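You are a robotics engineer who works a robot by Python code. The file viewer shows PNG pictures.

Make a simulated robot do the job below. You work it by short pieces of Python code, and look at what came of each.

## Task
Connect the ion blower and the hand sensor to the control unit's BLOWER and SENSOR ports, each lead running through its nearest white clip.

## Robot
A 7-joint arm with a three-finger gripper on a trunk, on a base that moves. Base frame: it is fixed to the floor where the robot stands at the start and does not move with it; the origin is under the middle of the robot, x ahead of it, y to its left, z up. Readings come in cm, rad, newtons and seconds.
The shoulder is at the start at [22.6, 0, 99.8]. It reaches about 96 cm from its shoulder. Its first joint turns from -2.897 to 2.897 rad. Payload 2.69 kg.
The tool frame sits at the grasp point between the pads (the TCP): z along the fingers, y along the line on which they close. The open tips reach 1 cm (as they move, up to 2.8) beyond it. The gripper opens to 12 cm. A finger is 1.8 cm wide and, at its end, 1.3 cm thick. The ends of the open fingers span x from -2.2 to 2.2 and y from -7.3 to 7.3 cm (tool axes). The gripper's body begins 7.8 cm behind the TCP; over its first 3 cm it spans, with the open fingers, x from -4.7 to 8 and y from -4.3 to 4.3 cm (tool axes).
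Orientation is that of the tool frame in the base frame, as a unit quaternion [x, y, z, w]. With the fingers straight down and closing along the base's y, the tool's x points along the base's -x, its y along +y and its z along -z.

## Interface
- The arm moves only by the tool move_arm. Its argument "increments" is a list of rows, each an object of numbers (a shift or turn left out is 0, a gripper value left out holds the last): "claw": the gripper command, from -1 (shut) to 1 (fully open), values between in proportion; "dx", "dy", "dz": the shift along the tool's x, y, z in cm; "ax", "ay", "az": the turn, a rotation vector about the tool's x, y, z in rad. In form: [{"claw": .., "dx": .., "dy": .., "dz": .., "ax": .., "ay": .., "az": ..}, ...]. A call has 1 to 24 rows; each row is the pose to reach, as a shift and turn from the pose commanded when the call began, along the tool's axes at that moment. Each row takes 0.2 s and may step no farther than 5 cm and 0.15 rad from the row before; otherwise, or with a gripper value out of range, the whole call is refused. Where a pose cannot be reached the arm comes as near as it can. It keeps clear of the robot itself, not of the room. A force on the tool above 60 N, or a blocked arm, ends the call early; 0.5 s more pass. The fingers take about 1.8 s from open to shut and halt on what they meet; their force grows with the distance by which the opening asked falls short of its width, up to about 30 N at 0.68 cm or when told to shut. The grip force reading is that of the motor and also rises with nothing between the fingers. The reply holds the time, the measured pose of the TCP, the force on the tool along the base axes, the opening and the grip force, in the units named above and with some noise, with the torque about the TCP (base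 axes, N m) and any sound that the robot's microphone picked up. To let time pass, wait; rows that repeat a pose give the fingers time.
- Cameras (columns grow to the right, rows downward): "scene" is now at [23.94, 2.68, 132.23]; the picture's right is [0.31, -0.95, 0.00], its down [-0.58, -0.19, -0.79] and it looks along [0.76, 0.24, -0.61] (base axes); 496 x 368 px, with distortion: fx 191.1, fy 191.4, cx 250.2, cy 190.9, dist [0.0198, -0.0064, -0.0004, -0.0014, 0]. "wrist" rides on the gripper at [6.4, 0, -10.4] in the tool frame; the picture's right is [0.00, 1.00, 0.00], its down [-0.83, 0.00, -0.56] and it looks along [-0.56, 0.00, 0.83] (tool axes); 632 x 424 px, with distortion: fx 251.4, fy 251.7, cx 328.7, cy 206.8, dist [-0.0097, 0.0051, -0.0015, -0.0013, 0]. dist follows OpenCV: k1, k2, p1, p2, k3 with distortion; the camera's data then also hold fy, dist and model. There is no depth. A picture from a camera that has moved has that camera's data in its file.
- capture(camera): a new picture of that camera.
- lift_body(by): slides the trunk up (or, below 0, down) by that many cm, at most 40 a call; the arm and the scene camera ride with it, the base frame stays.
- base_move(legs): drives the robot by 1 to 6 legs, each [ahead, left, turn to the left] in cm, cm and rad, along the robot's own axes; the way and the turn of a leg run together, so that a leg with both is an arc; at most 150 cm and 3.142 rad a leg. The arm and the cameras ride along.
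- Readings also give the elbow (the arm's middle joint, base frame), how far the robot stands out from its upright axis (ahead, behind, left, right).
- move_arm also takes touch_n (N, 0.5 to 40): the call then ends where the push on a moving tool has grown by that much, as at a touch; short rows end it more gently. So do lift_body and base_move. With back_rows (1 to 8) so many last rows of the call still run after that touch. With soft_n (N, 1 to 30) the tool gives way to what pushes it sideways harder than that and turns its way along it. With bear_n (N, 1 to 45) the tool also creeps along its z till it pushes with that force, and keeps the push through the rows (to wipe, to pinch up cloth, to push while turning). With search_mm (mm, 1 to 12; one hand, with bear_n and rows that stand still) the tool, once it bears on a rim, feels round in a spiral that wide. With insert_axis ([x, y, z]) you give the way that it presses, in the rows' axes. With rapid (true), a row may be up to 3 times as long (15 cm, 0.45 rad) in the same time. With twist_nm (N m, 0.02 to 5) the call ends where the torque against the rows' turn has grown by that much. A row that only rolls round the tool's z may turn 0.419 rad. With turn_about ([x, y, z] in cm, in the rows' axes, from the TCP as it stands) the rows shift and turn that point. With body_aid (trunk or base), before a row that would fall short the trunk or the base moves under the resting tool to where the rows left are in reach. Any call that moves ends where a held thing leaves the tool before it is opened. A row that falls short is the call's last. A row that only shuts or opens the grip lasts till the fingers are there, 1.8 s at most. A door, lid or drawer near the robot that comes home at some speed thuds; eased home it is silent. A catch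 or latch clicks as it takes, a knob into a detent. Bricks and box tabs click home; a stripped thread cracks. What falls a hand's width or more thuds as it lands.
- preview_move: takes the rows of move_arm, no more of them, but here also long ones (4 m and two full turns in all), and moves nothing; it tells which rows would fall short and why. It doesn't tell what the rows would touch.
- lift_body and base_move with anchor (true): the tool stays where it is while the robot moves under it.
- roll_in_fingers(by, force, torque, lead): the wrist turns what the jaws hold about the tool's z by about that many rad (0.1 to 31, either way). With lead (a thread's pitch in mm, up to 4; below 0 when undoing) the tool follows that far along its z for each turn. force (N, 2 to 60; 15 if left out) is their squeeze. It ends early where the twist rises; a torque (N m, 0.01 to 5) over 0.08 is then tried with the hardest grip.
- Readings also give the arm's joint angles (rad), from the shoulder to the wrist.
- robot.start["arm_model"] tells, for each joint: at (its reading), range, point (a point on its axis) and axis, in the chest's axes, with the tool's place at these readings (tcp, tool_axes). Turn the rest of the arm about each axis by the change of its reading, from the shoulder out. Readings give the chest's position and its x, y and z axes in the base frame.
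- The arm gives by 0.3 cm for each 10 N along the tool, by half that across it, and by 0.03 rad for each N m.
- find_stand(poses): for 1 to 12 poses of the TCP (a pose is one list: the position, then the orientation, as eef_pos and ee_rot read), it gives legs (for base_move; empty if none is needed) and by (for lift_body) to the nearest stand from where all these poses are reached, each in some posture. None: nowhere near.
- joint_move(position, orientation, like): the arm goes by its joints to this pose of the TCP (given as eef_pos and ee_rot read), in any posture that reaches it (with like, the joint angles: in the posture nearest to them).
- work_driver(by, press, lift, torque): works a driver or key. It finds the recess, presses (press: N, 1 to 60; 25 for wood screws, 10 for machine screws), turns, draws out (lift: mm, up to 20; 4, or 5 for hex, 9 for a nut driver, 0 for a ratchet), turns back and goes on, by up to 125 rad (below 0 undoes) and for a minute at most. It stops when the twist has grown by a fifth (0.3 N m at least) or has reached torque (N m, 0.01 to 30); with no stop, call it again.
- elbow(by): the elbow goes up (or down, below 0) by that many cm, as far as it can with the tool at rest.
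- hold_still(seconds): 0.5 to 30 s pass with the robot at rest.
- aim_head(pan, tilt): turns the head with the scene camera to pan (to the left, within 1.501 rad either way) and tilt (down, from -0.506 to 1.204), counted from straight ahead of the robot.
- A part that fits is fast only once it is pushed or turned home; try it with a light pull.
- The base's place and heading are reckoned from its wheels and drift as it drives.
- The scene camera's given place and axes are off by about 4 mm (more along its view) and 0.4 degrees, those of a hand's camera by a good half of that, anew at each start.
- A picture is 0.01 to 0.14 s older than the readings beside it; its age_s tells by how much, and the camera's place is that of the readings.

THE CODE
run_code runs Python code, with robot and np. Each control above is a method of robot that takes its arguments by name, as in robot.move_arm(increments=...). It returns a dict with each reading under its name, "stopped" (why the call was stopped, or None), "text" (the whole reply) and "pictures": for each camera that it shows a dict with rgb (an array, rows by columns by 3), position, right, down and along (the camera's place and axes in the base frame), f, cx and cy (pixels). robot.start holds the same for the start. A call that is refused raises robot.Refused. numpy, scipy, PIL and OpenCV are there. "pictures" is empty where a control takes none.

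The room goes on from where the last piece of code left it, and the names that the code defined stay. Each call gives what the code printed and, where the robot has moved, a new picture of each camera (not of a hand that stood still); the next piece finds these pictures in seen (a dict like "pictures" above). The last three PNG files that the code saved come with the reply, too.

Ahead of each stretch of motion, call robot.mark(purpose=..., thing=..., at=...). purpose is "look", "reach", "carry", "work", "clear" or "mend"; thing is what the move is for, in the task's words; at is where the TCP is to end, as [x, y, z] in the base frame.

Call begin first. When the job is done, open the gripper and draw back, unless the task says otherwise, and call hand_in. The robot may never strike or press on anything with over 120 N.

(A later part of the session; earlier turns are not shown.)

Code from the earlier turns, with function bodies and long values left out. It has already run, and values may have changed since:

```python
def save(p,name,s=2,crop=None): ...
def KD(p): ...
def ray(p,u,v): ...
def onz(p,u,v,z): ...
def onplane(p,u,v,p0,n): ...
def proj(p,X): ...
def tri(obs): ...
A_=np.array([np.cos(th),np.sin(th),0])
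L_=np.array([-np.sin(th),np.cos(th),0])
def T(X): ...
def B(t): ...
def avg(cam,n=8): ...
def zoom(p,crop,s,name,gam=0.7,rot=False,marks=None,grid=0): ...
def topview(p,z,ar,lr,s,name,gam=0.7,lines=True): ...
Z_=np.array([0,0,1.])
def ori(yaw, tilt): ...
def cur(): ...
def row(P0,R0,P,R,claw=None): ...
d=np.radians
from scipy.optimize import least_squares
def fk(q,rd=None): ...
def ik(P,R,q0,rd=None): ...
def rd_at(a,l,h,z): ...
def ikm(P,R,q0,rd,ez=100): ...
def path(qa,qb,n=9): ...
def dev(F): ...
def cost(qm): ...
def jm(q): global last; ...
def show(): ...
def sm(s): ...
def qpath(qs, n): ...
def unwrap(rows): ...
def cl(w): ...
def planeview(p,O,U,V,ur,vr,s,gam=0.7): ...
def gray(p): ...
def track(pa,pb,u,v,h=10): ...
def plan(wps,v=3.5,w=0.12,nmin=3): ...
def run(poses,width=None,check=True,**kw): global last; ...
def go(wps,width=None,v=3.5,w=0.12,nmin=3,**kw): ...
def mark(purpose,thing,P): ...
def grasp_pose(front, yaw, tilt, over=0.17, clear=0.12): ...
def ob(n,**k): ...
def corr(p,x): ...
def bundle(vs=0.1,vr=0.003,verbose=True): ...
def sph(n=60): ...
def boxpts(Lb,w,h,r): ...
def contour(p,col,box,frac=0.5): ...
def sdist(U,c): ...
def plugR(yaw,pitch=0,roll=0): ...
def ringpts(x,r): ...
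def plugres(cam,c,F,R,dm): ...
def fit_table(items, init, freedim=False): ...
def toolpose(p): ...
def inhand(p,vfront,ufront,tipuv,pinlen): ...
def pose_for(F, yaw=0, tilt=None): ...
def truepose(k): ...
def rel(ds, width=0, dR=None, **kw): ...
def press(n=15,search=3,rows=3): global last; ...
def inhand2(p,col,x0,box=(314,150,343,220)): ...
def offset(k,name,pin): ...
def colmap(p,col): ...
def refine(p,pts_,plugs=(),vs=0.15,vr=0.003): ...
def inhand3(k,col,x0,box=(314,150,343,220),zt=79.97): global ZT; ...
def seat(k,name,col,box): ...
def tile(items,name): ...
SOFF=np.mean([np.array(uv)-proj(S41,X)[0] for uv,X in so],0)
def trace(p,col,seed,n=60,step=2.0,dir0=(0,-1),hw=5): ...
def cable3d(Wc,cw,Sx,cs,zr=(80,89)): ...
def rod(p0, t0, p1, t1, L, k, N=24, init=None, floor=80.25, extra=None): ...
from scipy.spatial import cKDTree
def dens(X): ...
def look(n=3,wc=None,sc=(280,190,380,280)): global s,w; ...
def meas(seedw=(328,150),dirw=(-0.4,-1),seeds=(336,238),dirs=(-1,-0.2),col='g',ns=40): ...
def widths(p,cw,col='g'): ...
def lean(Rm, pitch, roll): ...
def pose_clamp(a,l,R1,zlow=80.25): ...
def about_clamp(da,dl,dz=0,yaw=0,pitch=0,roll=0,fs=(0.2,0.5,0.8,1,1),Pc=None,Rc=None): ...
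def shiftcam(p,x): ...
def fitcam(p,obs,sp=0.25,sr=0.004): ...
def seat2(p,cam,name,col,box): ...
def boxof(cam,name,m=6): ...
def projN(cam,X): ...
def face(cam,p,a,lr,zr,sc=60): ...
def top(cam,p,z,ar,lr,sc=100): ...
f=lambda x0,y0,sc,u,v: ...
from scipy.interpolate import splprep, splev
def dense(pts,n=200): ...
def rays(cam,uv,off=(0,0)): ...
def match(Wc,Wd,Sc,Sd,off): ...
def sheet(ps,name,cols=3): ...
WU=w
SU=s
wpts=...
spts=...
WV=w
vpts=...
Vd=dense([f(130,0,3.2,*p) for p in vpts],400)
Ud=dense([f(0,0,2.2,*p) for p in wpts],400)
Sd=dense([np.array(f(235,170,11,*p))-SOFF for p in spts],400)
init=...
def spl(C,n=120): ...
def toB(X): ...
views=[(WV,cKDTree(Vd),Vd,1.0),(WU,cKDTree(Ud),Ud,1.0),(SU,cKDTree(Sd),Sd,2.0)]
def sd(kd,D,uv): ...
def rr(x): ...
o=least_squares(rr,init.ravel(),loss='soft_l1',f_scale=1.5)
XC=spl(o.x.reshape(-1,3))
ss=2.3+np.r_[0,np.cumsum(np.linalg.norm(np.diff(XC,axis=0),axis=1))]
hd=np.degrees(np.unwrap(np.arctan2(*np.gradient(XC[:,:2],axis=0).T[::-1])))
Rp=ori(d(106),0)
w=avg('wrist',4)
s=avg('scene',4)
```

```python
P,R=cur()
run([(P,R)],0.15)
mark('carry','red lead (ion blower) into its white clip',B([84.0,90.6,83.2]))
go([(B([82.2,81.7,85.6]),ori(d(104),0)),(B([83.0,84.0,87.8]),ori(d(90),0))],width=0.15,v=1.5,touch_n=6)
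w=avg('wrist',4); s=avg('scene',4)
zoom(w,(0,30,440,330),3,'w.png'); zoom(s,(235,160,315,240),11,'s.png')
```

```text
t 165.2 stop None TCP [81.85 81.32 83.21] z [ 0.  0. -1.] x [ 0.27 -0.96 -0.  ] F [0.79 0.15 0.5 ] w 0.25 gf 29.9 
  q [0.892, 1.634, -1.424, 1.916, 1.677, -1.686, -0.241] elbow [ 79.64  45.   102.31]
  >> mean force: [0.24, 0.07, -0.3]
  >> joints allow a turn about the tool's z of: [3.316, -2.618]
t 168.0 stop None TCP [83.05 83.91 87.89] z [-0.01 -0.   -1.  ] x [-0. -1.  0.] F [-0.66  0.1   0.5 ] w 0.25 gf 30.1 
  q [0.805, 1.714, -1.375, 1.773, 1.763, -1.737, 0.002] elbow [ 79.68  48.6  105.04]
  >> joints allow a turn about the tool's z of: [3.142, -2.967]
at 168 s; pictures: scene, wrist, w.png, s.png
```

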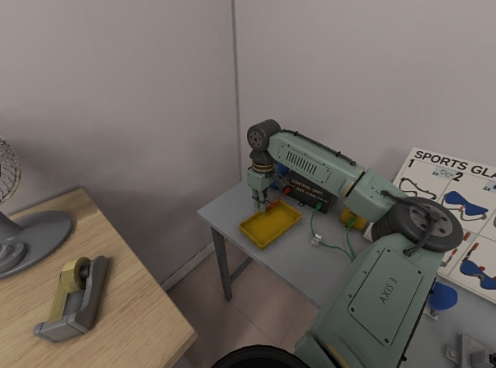

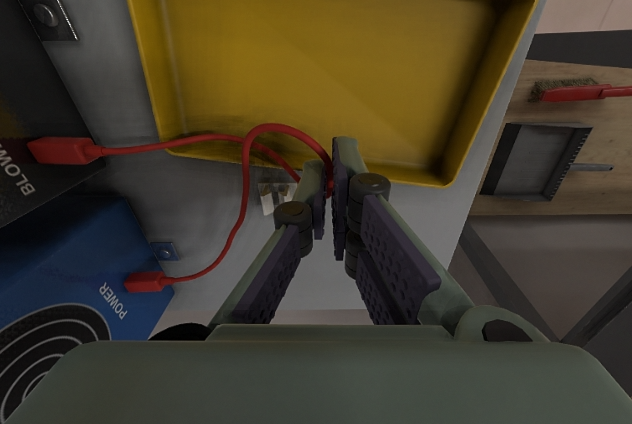

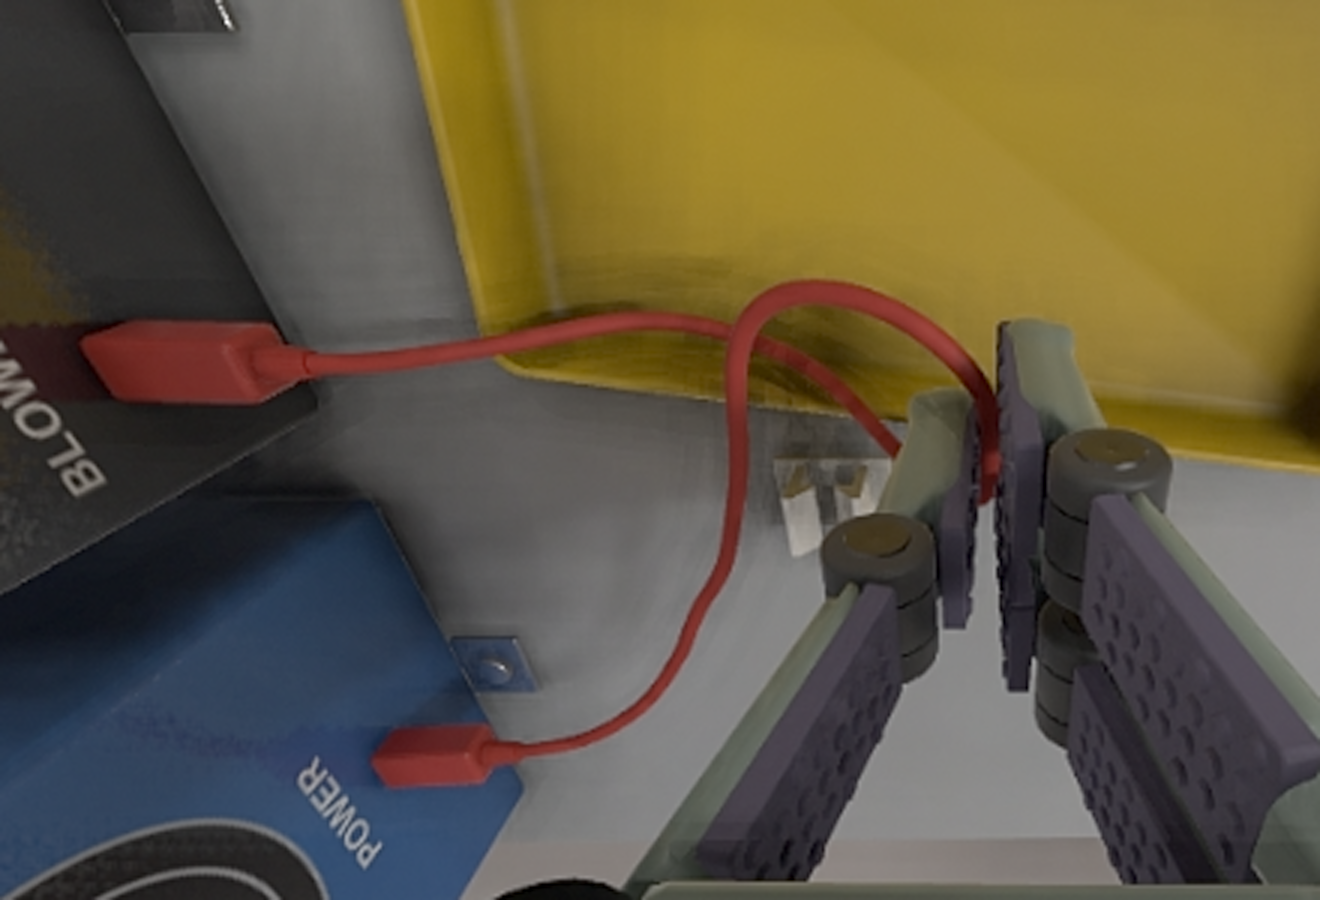

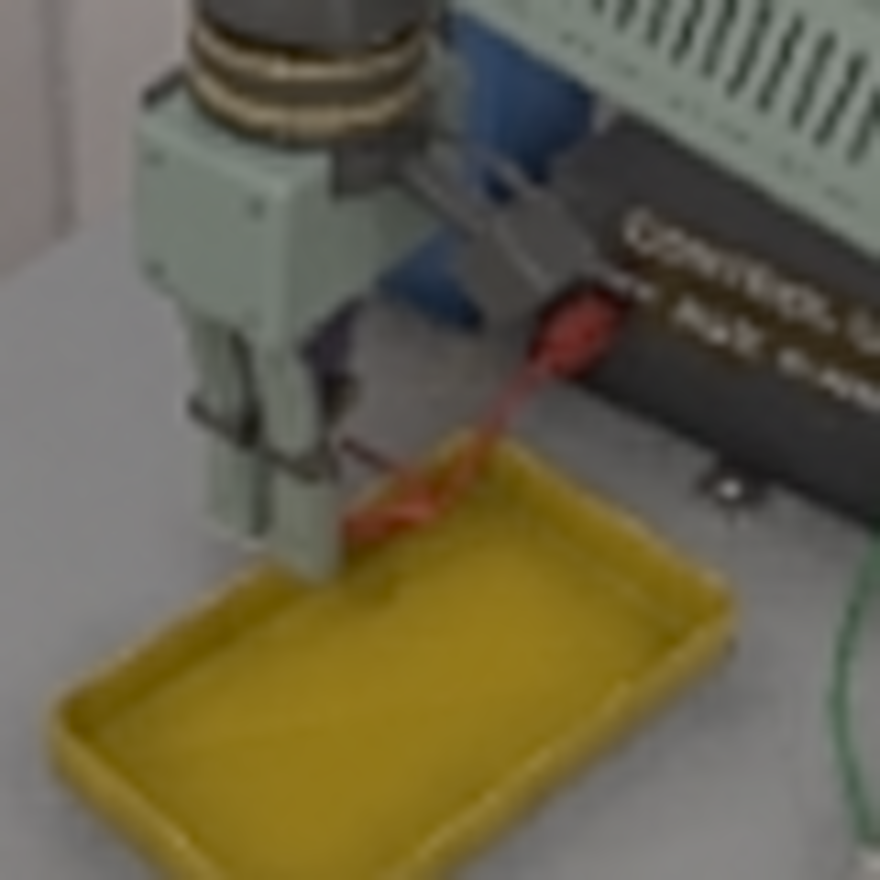

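```python
go([(B([83.0,87.0,89.8]),ori(d(78),0)),(B([83.3,90.2,89.2]),ori(d(58),0)),(B([83.8,90.6,86.6]),ori(d(48),0))],width=0.15,v=1.6,touch_n=6)
w=avg('wrist',6); s=avg('scene',8)
zoom(w,(60,30,400,330),4,'w.png'); zoom(s,(235,165,305,235),13,'s.png')
```

```text
t 172.3 stop None TCP [83.66 90.57 86.57] z [ 0.  0. -1.] x [-0.67 -0.74 -0.  ] F [-0.19  0.25  0.2 ] w 0.25 gf 30.2 
  q [0.632, 1.744, -1.464, 1.604, 1.747, -1.667, 0.723] elbow [ 80.19  54.66 106.01]
  >> joints allow a turn about the tool's z of: [2.443, -3.665]
at 172 s; pictures: scene, wrist, w.png, s.png
```

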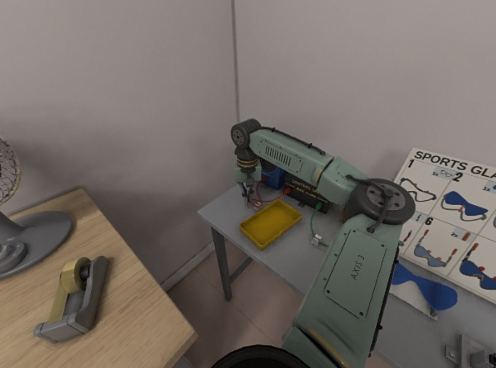

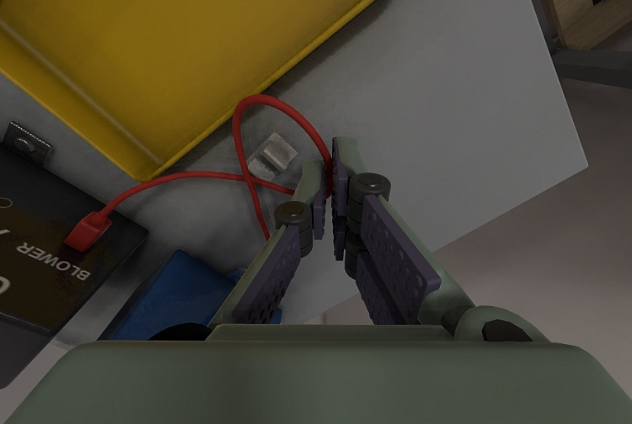

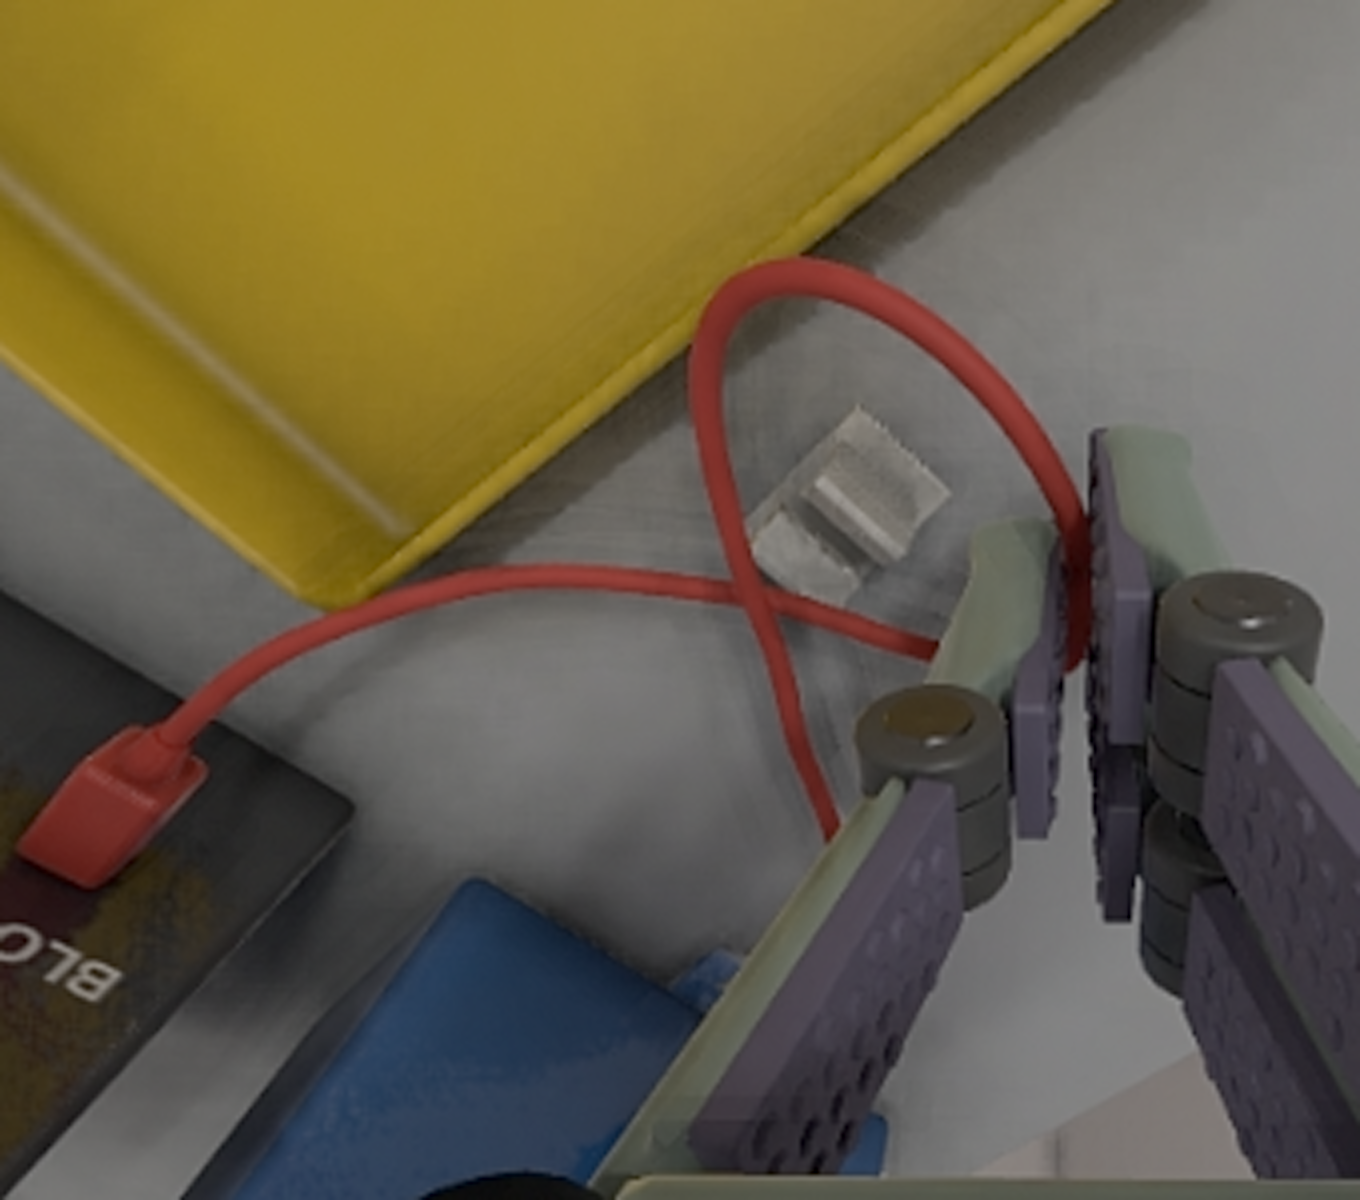

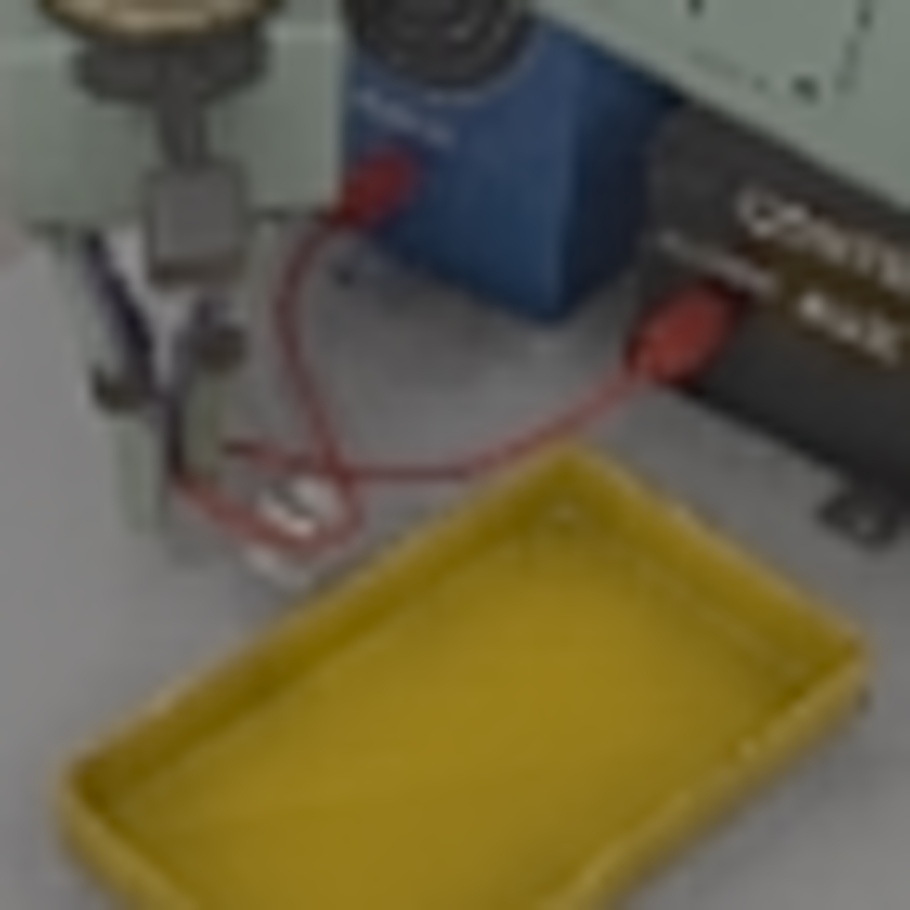

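```python
def fit3(views_,init,sm=6,pr=0.5,fix=(),n=80):
    init=np.array(init,float); vs=[(cam,cKDTree(D),D,wt) for cam,D,wt in views_]
    pw=np.full(init.shape,pr)
    for i in fix: pw[i]=15
    def rr(x):
        C=x.reshape(-1,3); X=spl(C,n); Xb=toB(X)
        seg=np.linalg.norm(np.diff(X,axis=0),axis=1); tt=np.diff(X,axis=0)/seg[:,None]
        return np.r_[np.concatenate([wt*sd(kd,D,projN(cam,Xb)) for cam,kd,D,wt in vs]),(np.diff(tt,axis=0)/np.sqrt(seg[1:,None])).ravel()*sm,((C-init)*pw).ravel(),np.diff(seg)*30]
    o=least_squares(rr,init.ravel(),loss='soft_l1',f_scale=1.5)
    X=spl(o.x.reshape(-1,3),n); ss=np.r_[0,np.cumsum(np.linalg.norm(np.diff(X,axis=0),axis=1))]
    hd=np.degrees(np.unwrap(np.arctan2(*np.gradient(X[:,:2],axis=0).T[::-1])))%360
    print('rms',[round(float(np.sqrt(np.mean(o.fun[i*n:(i+1)*n]**2))),2) for i in range(len(vs))])
    return np.c_[ss,X,hd]
def W_(crop,sc,pts): return dense([f(crop[0],crop[1],sc,*p) for p in pts],300)
def S_(crop,sc,pts): return dense([np.array(f(crop[0],crop[1],sc,*p))-SOFF for p in pts],300)
P,R=cur(); print('clamp',T(P+R@np.array([0,0,2.0])))
w1=W_((60,30),4,[(172,738),(225,684),(300,638),(400,598),(480,581),(570,576),(660,583),(740,596),(830,616),(935,652)])
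s1=S_((235,165),13,[(640,378),(585,412),(520,447),(460,469),(400,474),(340,471),(285,459),(228,446)])
Cl=T(P+R@np.array([-0.9,-0.1,2.3]))
X1=fit3([(w,w1,1),(s,s1,2)],[(96.7,82.85,83.86),(94.7,83.1,83.3),(92.7,83.9,82.8),(90.9,85.1,82.6),(89.4,86.7,82.6),(88.2,88.4,82.9),(87,90,83.3),(85.7,91.2,83.8),Cl],fix=(0,8))
print(X1[::4])
w2=W_((60,30),4,[(1075,530),(1040,450),(980,372),(910,310),(830,275),(770,277),(725,308),(706,370),(715,460),(742,560),(775,660),(800,750),(833,838)])
s2=S_((235,165),13,[(178,486),(225,515),(275,540),(315,547),(347,535),(356,515),(345,485),(325,440),(298,375),(288,320),(298,265),(335,220)])
X2=fit3([(w,w2,1),(s,s2,2)],[T(P+R@np.array([0.9,0,1.7])),(82.8,88.4,85.3),(83.3,86.8,85.8),(84.7,86,86),(86.2,86.6,85.6),(87.3,88,85),(88.4,89.7,84.3),(89.6,91.4,83.7),(91.1,92.8,83.4),(92.8,93.9,83.4),(94.7,94.6,83.6),(96.7,94.83,83.86)],fix=(0,11))
print(X2[::4])
print([np.round(T(onz(w,*f(60,30,4,*p),80.15))[:2],2) for p in [(858,406),(951,493)]])
```

```text
clamp [83.66 90.58 84.57]
rms [0.3, 0.25]
[[  0.    96.69  83.02  83.79 171.58]
 [  1.04  95.72  83.18  83.45 170.19]
 [  1.93  94.88  83.34  83.22 167.35]
 [  2.73  94.12  83.54  83.06 163.1 ]
 [  3.49  93.42  83.79  82.92 157.76]
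 [  4.26  92.74  84.11  82.75 152.09]
 [  5.08  92.06  84.51  82.53 146.31]
 [  5.94  91.39  85.01  82.31 140.12]
 [  6.84  90.75  85.61  82.13 134.29]
 [  7.76  90.13  86.29  82.03 131.32]
 [  8.71  89.51  87.    82.01 131.04]
 [  9.64  88.89  87.7   82.09 131.55]
 [ 10.53  88.31  88.35  82.25 131.68]
 [ 11.32  87.81  88.92  82.46 131.79]
 [ 12.02  87.37  89.4   82.71 133.39]
 [ 12.67  86.95  89.82  82.98 137.  ]
 [ 13.29  86.53  90.18  83.26 142.45]
 [ 13.92  86.06  90.5   83.54 149.  ]
 [ 14.58  85.53  90.78  83.81 155.52]
 [ 15.32  84.9   91.03  84.08 161.12]]
rms [0.15, 0.28]
[[  0.    83.05  89.91  84.88 244.48]
 [  1.29  82.6   88.73  85.12 255.76]
 [  2.54  82.44  87.49  85.18 269.99]
 [  3.7   82.62  86.37  85.04 290.21]
 [  4.79  83.2   85.52  84.7  319.6 ]
 [  5.95  84.12  85.08  84.17 348.9 ]
 [  7.17  85.16  85.14  83.56  16.15]
 [  8.46  86.19  85.62  82.95  31.89]
 [  9.73  87.13  86.32  82.46  41.32]
 [ 10.94  87.94  87.14  82.12  48.93]
 [ 12.09  88.65  88.04  81.96  53.55]
 [ 13.17  89.28  88.91  81.93  53.9 ]
 [ 14.17  89.87  89.71  81.97  54.17]
 [ 15.12  90.41  90.49  82.05  56.19]
 [ 16.09  90.95  91.3   82.14  56.22]
 [ 17.16  91.56  92.17  82.29  52.83]
 [ 18.33  92.31  93.03  82.51  43.5 ]
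 [ 19.56  93.26  93.75  82.81  31.06]
 [ 20.87  94.4   94.29  83.16  20.69]
 [ 22.25  95.67  94.66  83.55  12.06]]
[array([85.64, 87.27]), array([85.58, 89.37])]
at 172 s; pictures: none, as the robot has not moved
```

```python
go([(B([84.2,91.0,87.5]),ori(d(25),0)),(B([85.2,91.3,87.2]),ori(d(-3),0))],width=0.15,v=1.2,w=0.1,touch_n=6)
w=avg('wrist',6); s=avg('scene',8)
zoom(w,(100,30,400,330),4,'w.png'); zoom(s,(235,165,305,235),13,'s.png')
```

```text
t 175.1 stop None TCP [85.27 91.41 87.38] z [-0. -0. -1.] x [-1.    0.05  0.  ] F [-0.57  0.13  0.3 ] w 0.25 gf 29.8 
  q [0.604, 1.808, -1.522, 1.522, 1.808, -1.63, 1.559] elbow [ 79.78  55.75 107.56]
  >> joints allow a turn about the tool's z of: [1.571, -4.538]
at 175 s; pictures: scene, wrist, w.png, s.png
```

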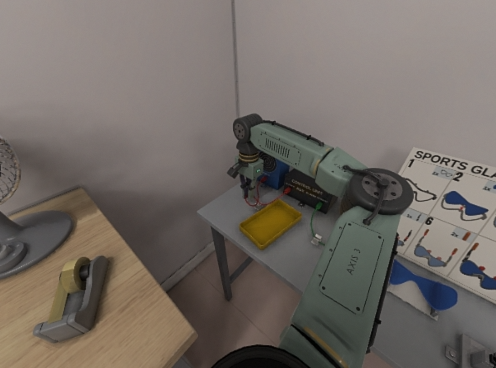

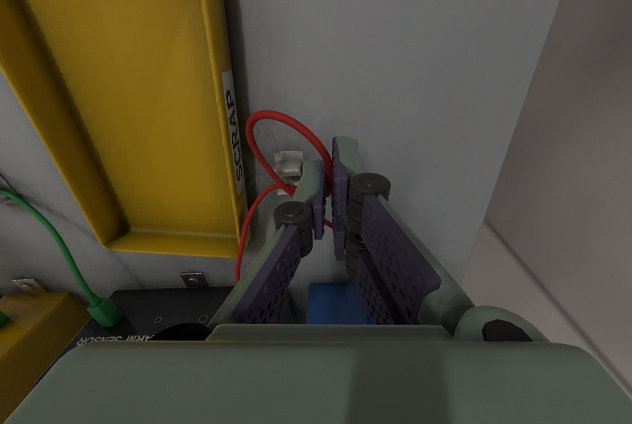

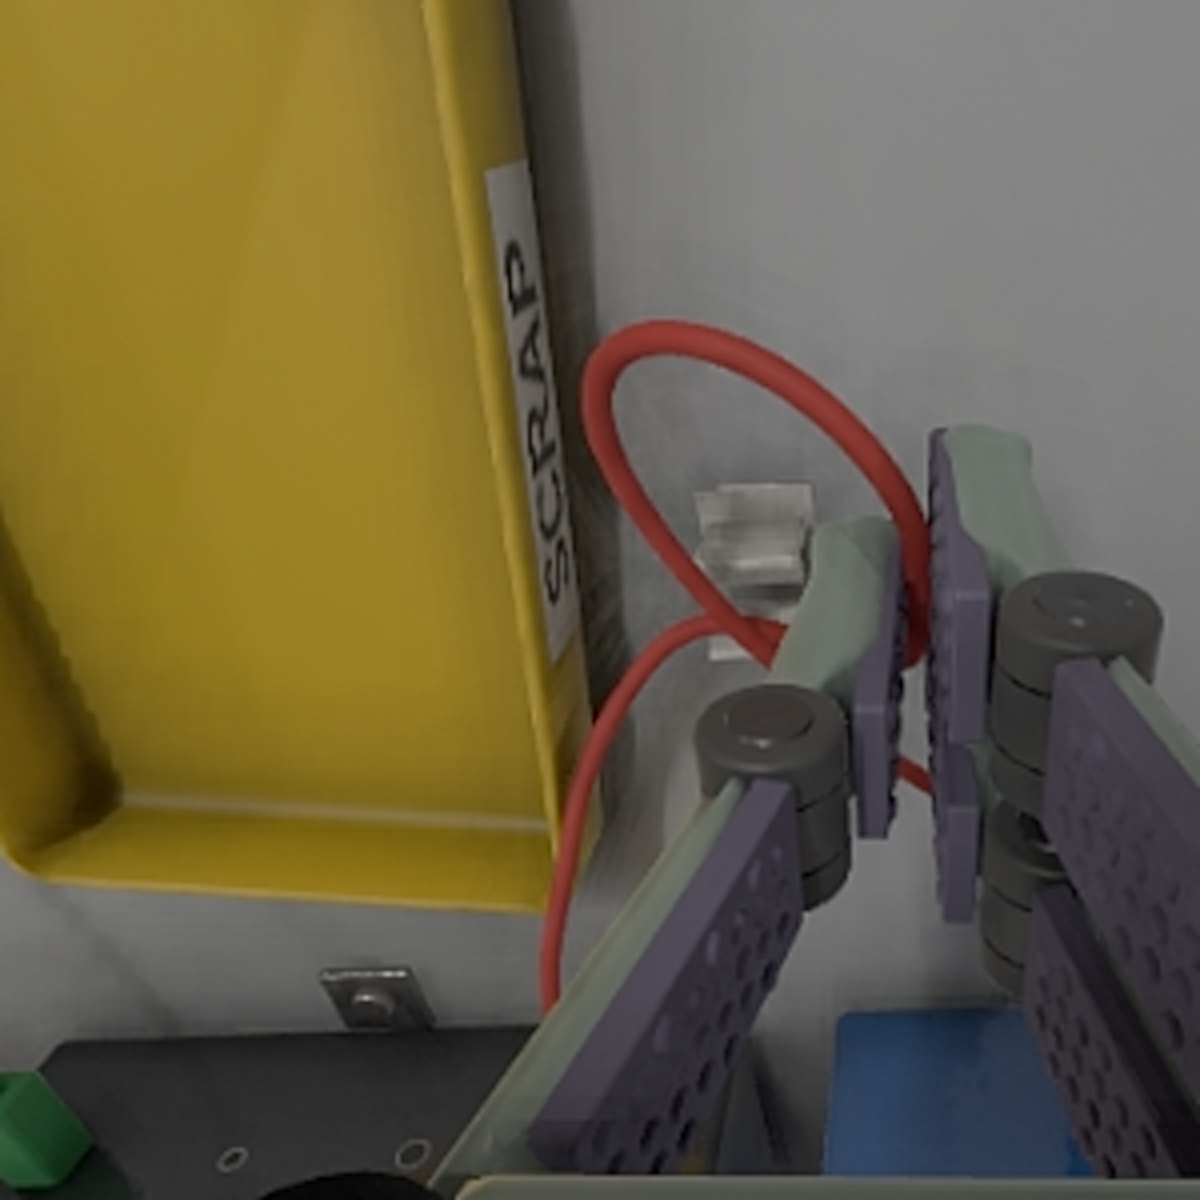

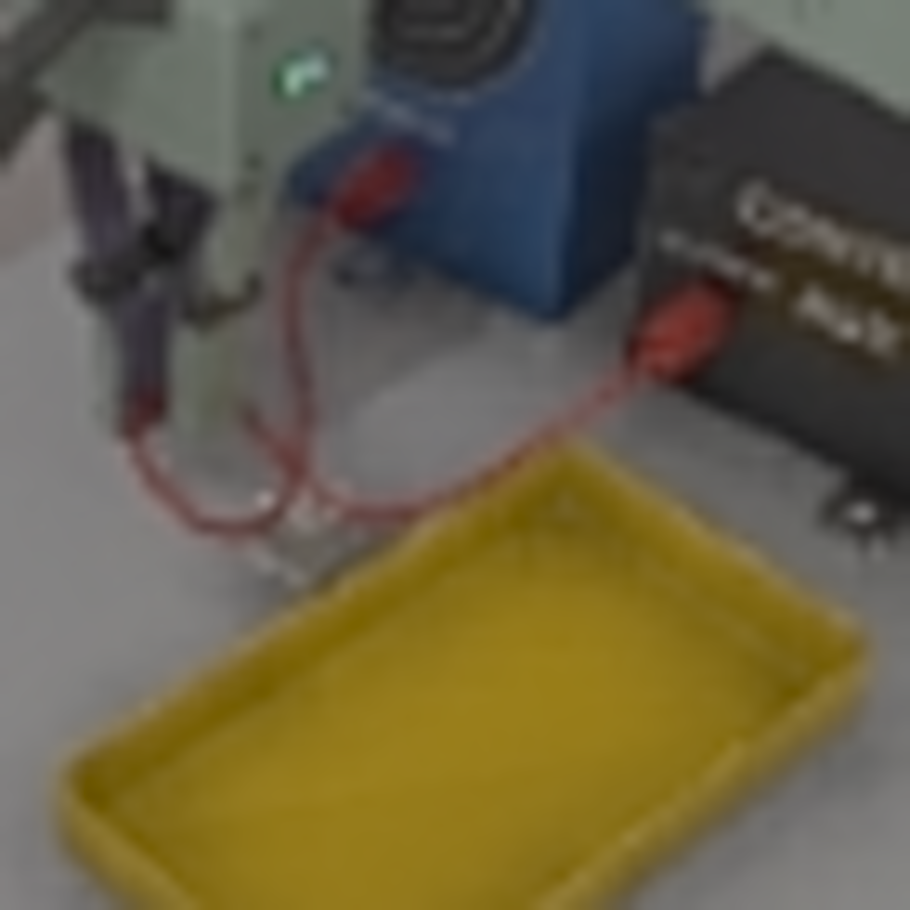

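```python
P,R=cur()
w1=W_((100,30),4,[(552,1005),(553,940),(566,860),(582,785),(606,725),(642,668),(685,633),(725,624),(760,629),(785,634)])
s1=S_((235,165),13,[(640,378),(585,418),(520,462),(460,497),(410,513),(365,515),(328,500),(298,468),(270,437),(245,412)])
Cl=T(P+R@np.array([-0.9,-0.1,2.3]))
X1=fit3([(w,w1,1),(s,s1,2)],[(96.7,82.95,83.83),(94.7,83.1,83.3),(92.7,83.4,82.8),(90.7,84.1,82.6),(89.0,85.3,82.6),(88.0,87,82.9),(87.5,88.7,83.6),(87.1,90.3,84.4),Cl],fix=(0,8))
print(X1[::4])
w2=W_((100,30),4,[(915,550),(880,470),(820,402),(750,358),(680,337),(625,345),(598,385),(603,440),(635,505),(680,570),(720,617),(770,660),(840,720),(900,770),(930,787)])
s2=S_((235,165),13,[(130,435),(155,478),(190,515),(230,532),(268,520),(292,487),(304,435),(300,375),(292,315),(303,258),(332,220)])
X2=fit3([(w,w2,1),(s,s2,2)],[T(P+R@np.array([0.9,0,1.7])),(83.2,90.3,86),(82.8,88.8,86),(83.5,87.5,85.8),(85,87.2,85.2),(86.5,87.9,84.5),(88,89.2,83.8),(89.4,91,83.4),(91.1,92.8,83.4),(92.8,93.9,83.4),(94.7,94.6,83.6),(96.7,94.83,83.86)],fix=(0,11))
print(X2[::4])
print([np.round(T(onz(w,*f(100,30,4,*p),80.15))[:2],2) for p in [(721,485),(812,484)]],[np.round(T(onz(w,*f(100,30,4,*p),81.25))[:2],2) for p in [(802,584),(797,606)]])
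```

```text
rms [0.14, 0.36]
[[  0.    96.7   82.91  83.82 182.52]
 [  0.98  95.75  82.92  83.57 176.04]
 [  1.9   94.86  83.03  83.34 169.65]
 [  2.78  94.03  83.22  83.14 164.91]
 [  3.64  93.23  83.46  82.93 162.22]
 [  4.48  92.46  83.71  82.71 161.74]
 [  5.32  91.7   83.97  82.47 160.88]
 [  6.15  90.95  84.25  82.23 157.44]
 [  6.99  90.22  84.59  82.   152.12]
 [  7.83  89.52  85.    81.81 146.95]
 [  8.63  88.87  85.47  81.71 141.8 ]
 [  9.4   88.29  85.97  81.72 136.38]
 [ 10.14  87.79  86.5   81.85 130.34]
 [ 10.86  87.39  87.04  82.1  123.25]
 [ 11.59  87.08  87.58  82.47 114.87]
 [ 12.32  86.88  88.13  82.91 105.38]
 [ 13.06  86.77  88.69  83.39  98.74]
 [ 13.83  86.69  89.28  83.88  97.63]
 [ 14.64  86.58  89.92  84.36 101.22]
 [ 15.51  86.4   90.65  84.8  107.72]]
rms [0.21, 0.23]
[[  0.    84.37  91.36  85.7  196.18]
 [  1.49  83.01  90.79  85.91 211.98]
 [  2.77  82.06  89.95  85.96 232.07]
 [  3.87  81.59  88.98  85.8  257.96]
 [  4.93  81.66  88.04  85.35 291.99]
 [  6.09  82.25  87.3   84.7  325.22]
 [  7.26  83.2   86.99  84.11 355.7 ]
 [  8.47  84.33  87.09  83.69  11.69]
 [  9.68  85.45  87.42  83.4   20.95]
 [ 10.86  86.5   87.91  83.18  28.87]
 [ 12.02  87.46  88.51  82.95  34.58]
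 [ 13.17  88.38  89.18  82.79  36.86]
 [ 14.32  89.29  89.89  82.74  39.88]
 [ 15.48  90.15  90.68  82.78  44.88]
 [ 16.67  90.97  91.53  82.86  46.73]
 [ 17.87  91.8   92.38  83.    44.28]
 [ 19.06  92.69  93.16  83.17  37.07]
 [ 20.23  93.66  93.77  83.34  27.31]
 [ 21.4   94.72  94.23  83.51  20.18]
 [ 22.58  95.84  94.59  83.7   16.06]]
[array([85.45, 87.62]), array([85.51, 89.29])] [array([86.98, 89.04]), array([87.42, 88.9 ])]
at 175 s; pictures: none, as the robot has not moved
```

```python
mark('work','red lead (ion blower) into its white clip',B([85.9,91.4,83.1]))
rel([(0.2,0,-0.15),(0.4,0,-0.5),(0.55,0,-1.0),(0.62,0,-1.5),(0.65,0,-1.9),(0.65,0,-2.1),(0.65,0,-2.1)],width=0.15,touch_n=6)
w=avg('wrist',6); s=avg('scene',8)
zoom(w,(205,90,345,250),8,'w.png'); zoom(s,(240,180,285,225),20,'s.png')
```

```text
t 176.6 stop None TCP [85.94 91.21 85.31] z [-0. -0. -1.] x [-1.    0.05  0.  ] F [-1.    0.83  0.3 ] w 0.25 gf 30.1 
  q [0.606, 1.775, -1.541, 1.518, 1.775, -1.609, 1.546] elbow [ 79.81  55.81 106.62]
  >> joints allow a turn about the tool's z of: [1.571, -4.538]
at 177 s; pictures: scene, wrist, w.png, s.png
```

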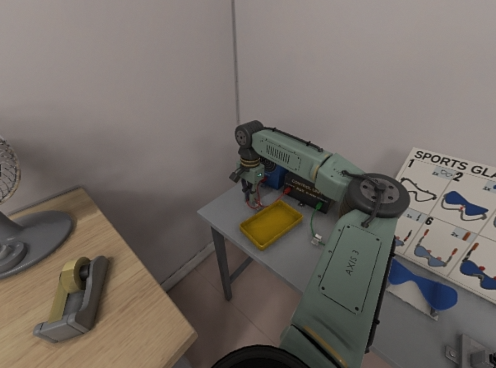

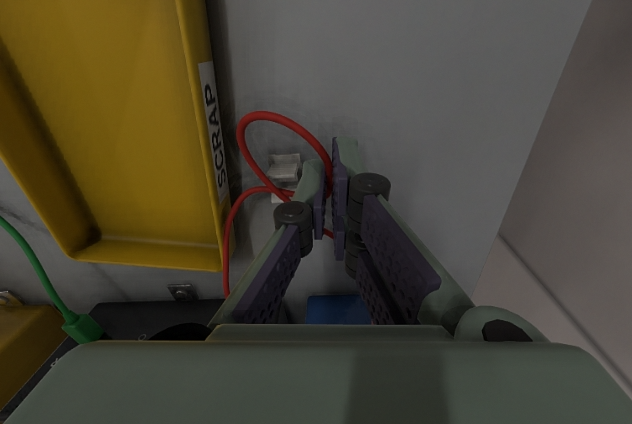

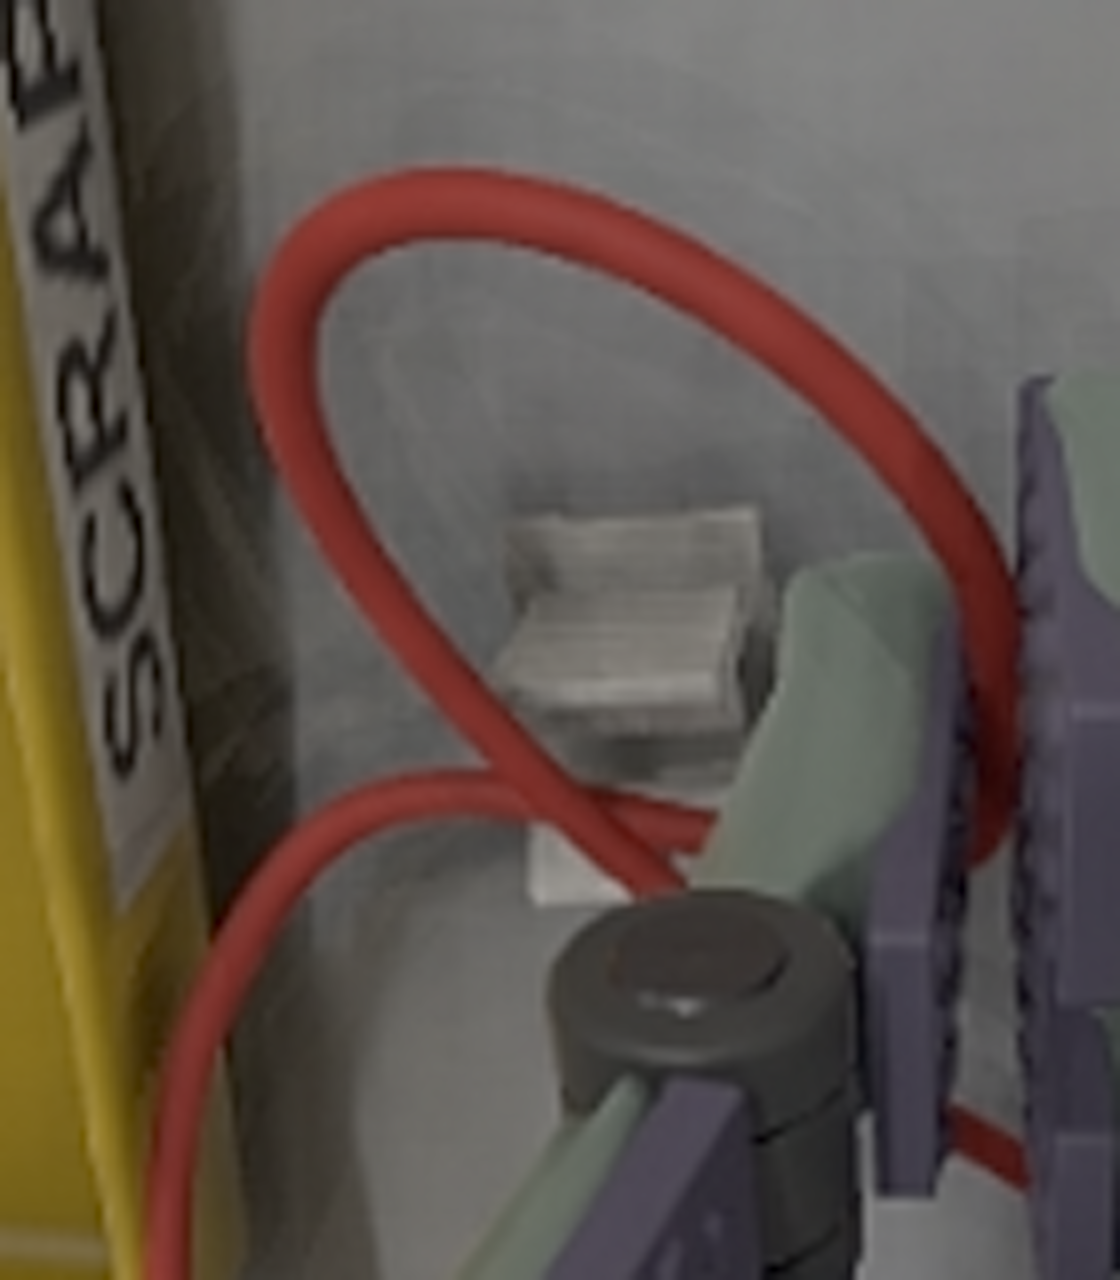

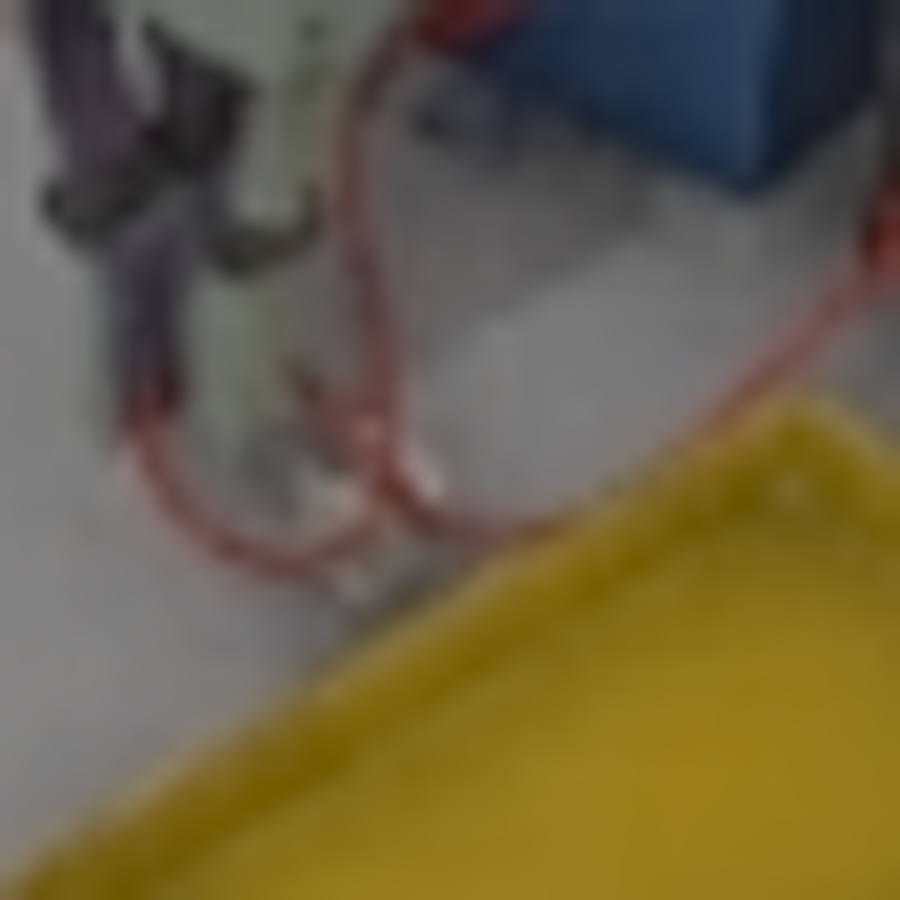

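```python
P,R=cur()
w1=W_((205,90),8,[(168,1275),(172,1150),(195,1040),(235,940),(290,860),(355,808),(430,792),(500,793),(580,807),(650,825),(705,835)])
s1=S_((240,180),20,[(880,258),(820,310),(740,385),(660,462),(580,518),(510,532),(450,525),(410,500),(370,455),(330,415),(295,378)])
Cl=T(P+R@np.array([-0.9,-0.1,2.3]))
X1=fit3([(w,w1,1),(s,s1,2)],[(96.7,82.95,83.83),(94.7,83.1,83.1),(92.7,83.4,82.4),(90.7,84.1,81.8),(89.0,85.3,81.4),(87.9,86.8,81.4),(87.4,88.5,81.9),(87.3,90.3,82.5),Cl],fix=(0,8))
print(X1[::3])
print([np.round(T(onz(w,*f(205,90,8,*p),80.15))[:2],2) for p in [(512,515),(758,508)]],[np.round(T(onz(w,*f(205,90,8,*p),81.25))[:2],2) for p in [(742,730),(560,735),(720,785)]],[np.round(T(onz(w,*f(205,90,8,*p),81.85))[:2],2) for p in [(722,688),(500,685),(535,903)]])
```

```text
rms [0.09, 0.16]
[[  0.    96.7   82.97  83.85 167.59]
 [  0.7   96.03  83.11  83.73 169.31]
 [  1.39  95.36  83.23  83.6  171.04]
 [  2.08  94.69  83.32  83.45 172.39]
 [  2.76  94.03  83.41  83.28 173.34]
 [  3.45  93.38  83.48  83.1  173.9 ]
 [  4.13  92.73  83.55  82.9  174.04]
 [  4.81  92.09  83.62  82.68 173.62]
 [  5.48  91.46  83.69  82.45 171.78]
 [  6.15  90.85  83.8   82.21 168.23]
 [  6.82  90.25  83.95  81.96 162.98]
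 [  7.48  89.67  84.16  81.73 156.83]
 [  8.12  89.12  84.44  81.53 150.14]
 [  8.75  88.61  84.77  81.38 142.78]
 [  9.36  88.15  85.17  81.3  134.67]
 [  9.96  87.77  85.63  81.29 125.48]
 [ 10.54  87.48  86.12  81.36 114.56]
 [ 11.11  87.31  86.65  81.5  102.49]
 [ 11.69  87.23  87.19  81.69  93.76]
 [ 12.26  87.22  87.72  81.91  88.92]
 [ 12.8   87.24  88.21  82.12  87.87]
 [ 13.27  87.25  88.64  82.31  89.09]
 [ 13.72  87.25  89.05  82.48  91.83]
 [ 14.14  87.22  89.45  82.63  95.77]
 [ 14.59  87.17  89.87  82.76 100.15]
 [ 15.08  87.06  90.34  82.88 104.19]
 [ 15.64  86.91  90.87  82.99 107.43]]
[array([85.54, 87.41]), array([85.58, 89.41])] [array([87.01, 89.22]), array([86.99, 87.75]), array([87.51, 88.98])] [array([86.34, 89.21]), array([86.23, 87.53]), array([88.2 , 87.45])]
at 177 s; pictures: none, as the robot has not moved
```

```python
rel([(0.02,0.05,-0.25),(0.04,0.12,-0.55),(0.06,0.2,-0.85),(0.08,0.26,-1.15),(0.1,0.3,-1.4),(0.1,0.3,-1.4)],width=0.15,touch_n=6)
w=avg('wrist',6); s=avg('scene',8)
zoom(w,(205,90,345,250),8,'w.png'); zoom(s,(240,180,285,225),20,'s.png')
```

```text
t 178.1 stop None TCP [85.96 91.82 83.79] z [ 0.  0. -1.] x [-1.    0.05  0.  ] F [-0.51 -0.06 -0.1 ] w 0.25 gf 29.7 
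  q [0.595, 1.754, -1.557, 1.515, 1.752, -1.595, 1.55] elbow [ 80.17  56.02 105.9 ]
  >> joints allow a turn about the tool's z of: [1.571, -4.538]
at 178 s; pictures: scene, wrist, w.png, s.png
```

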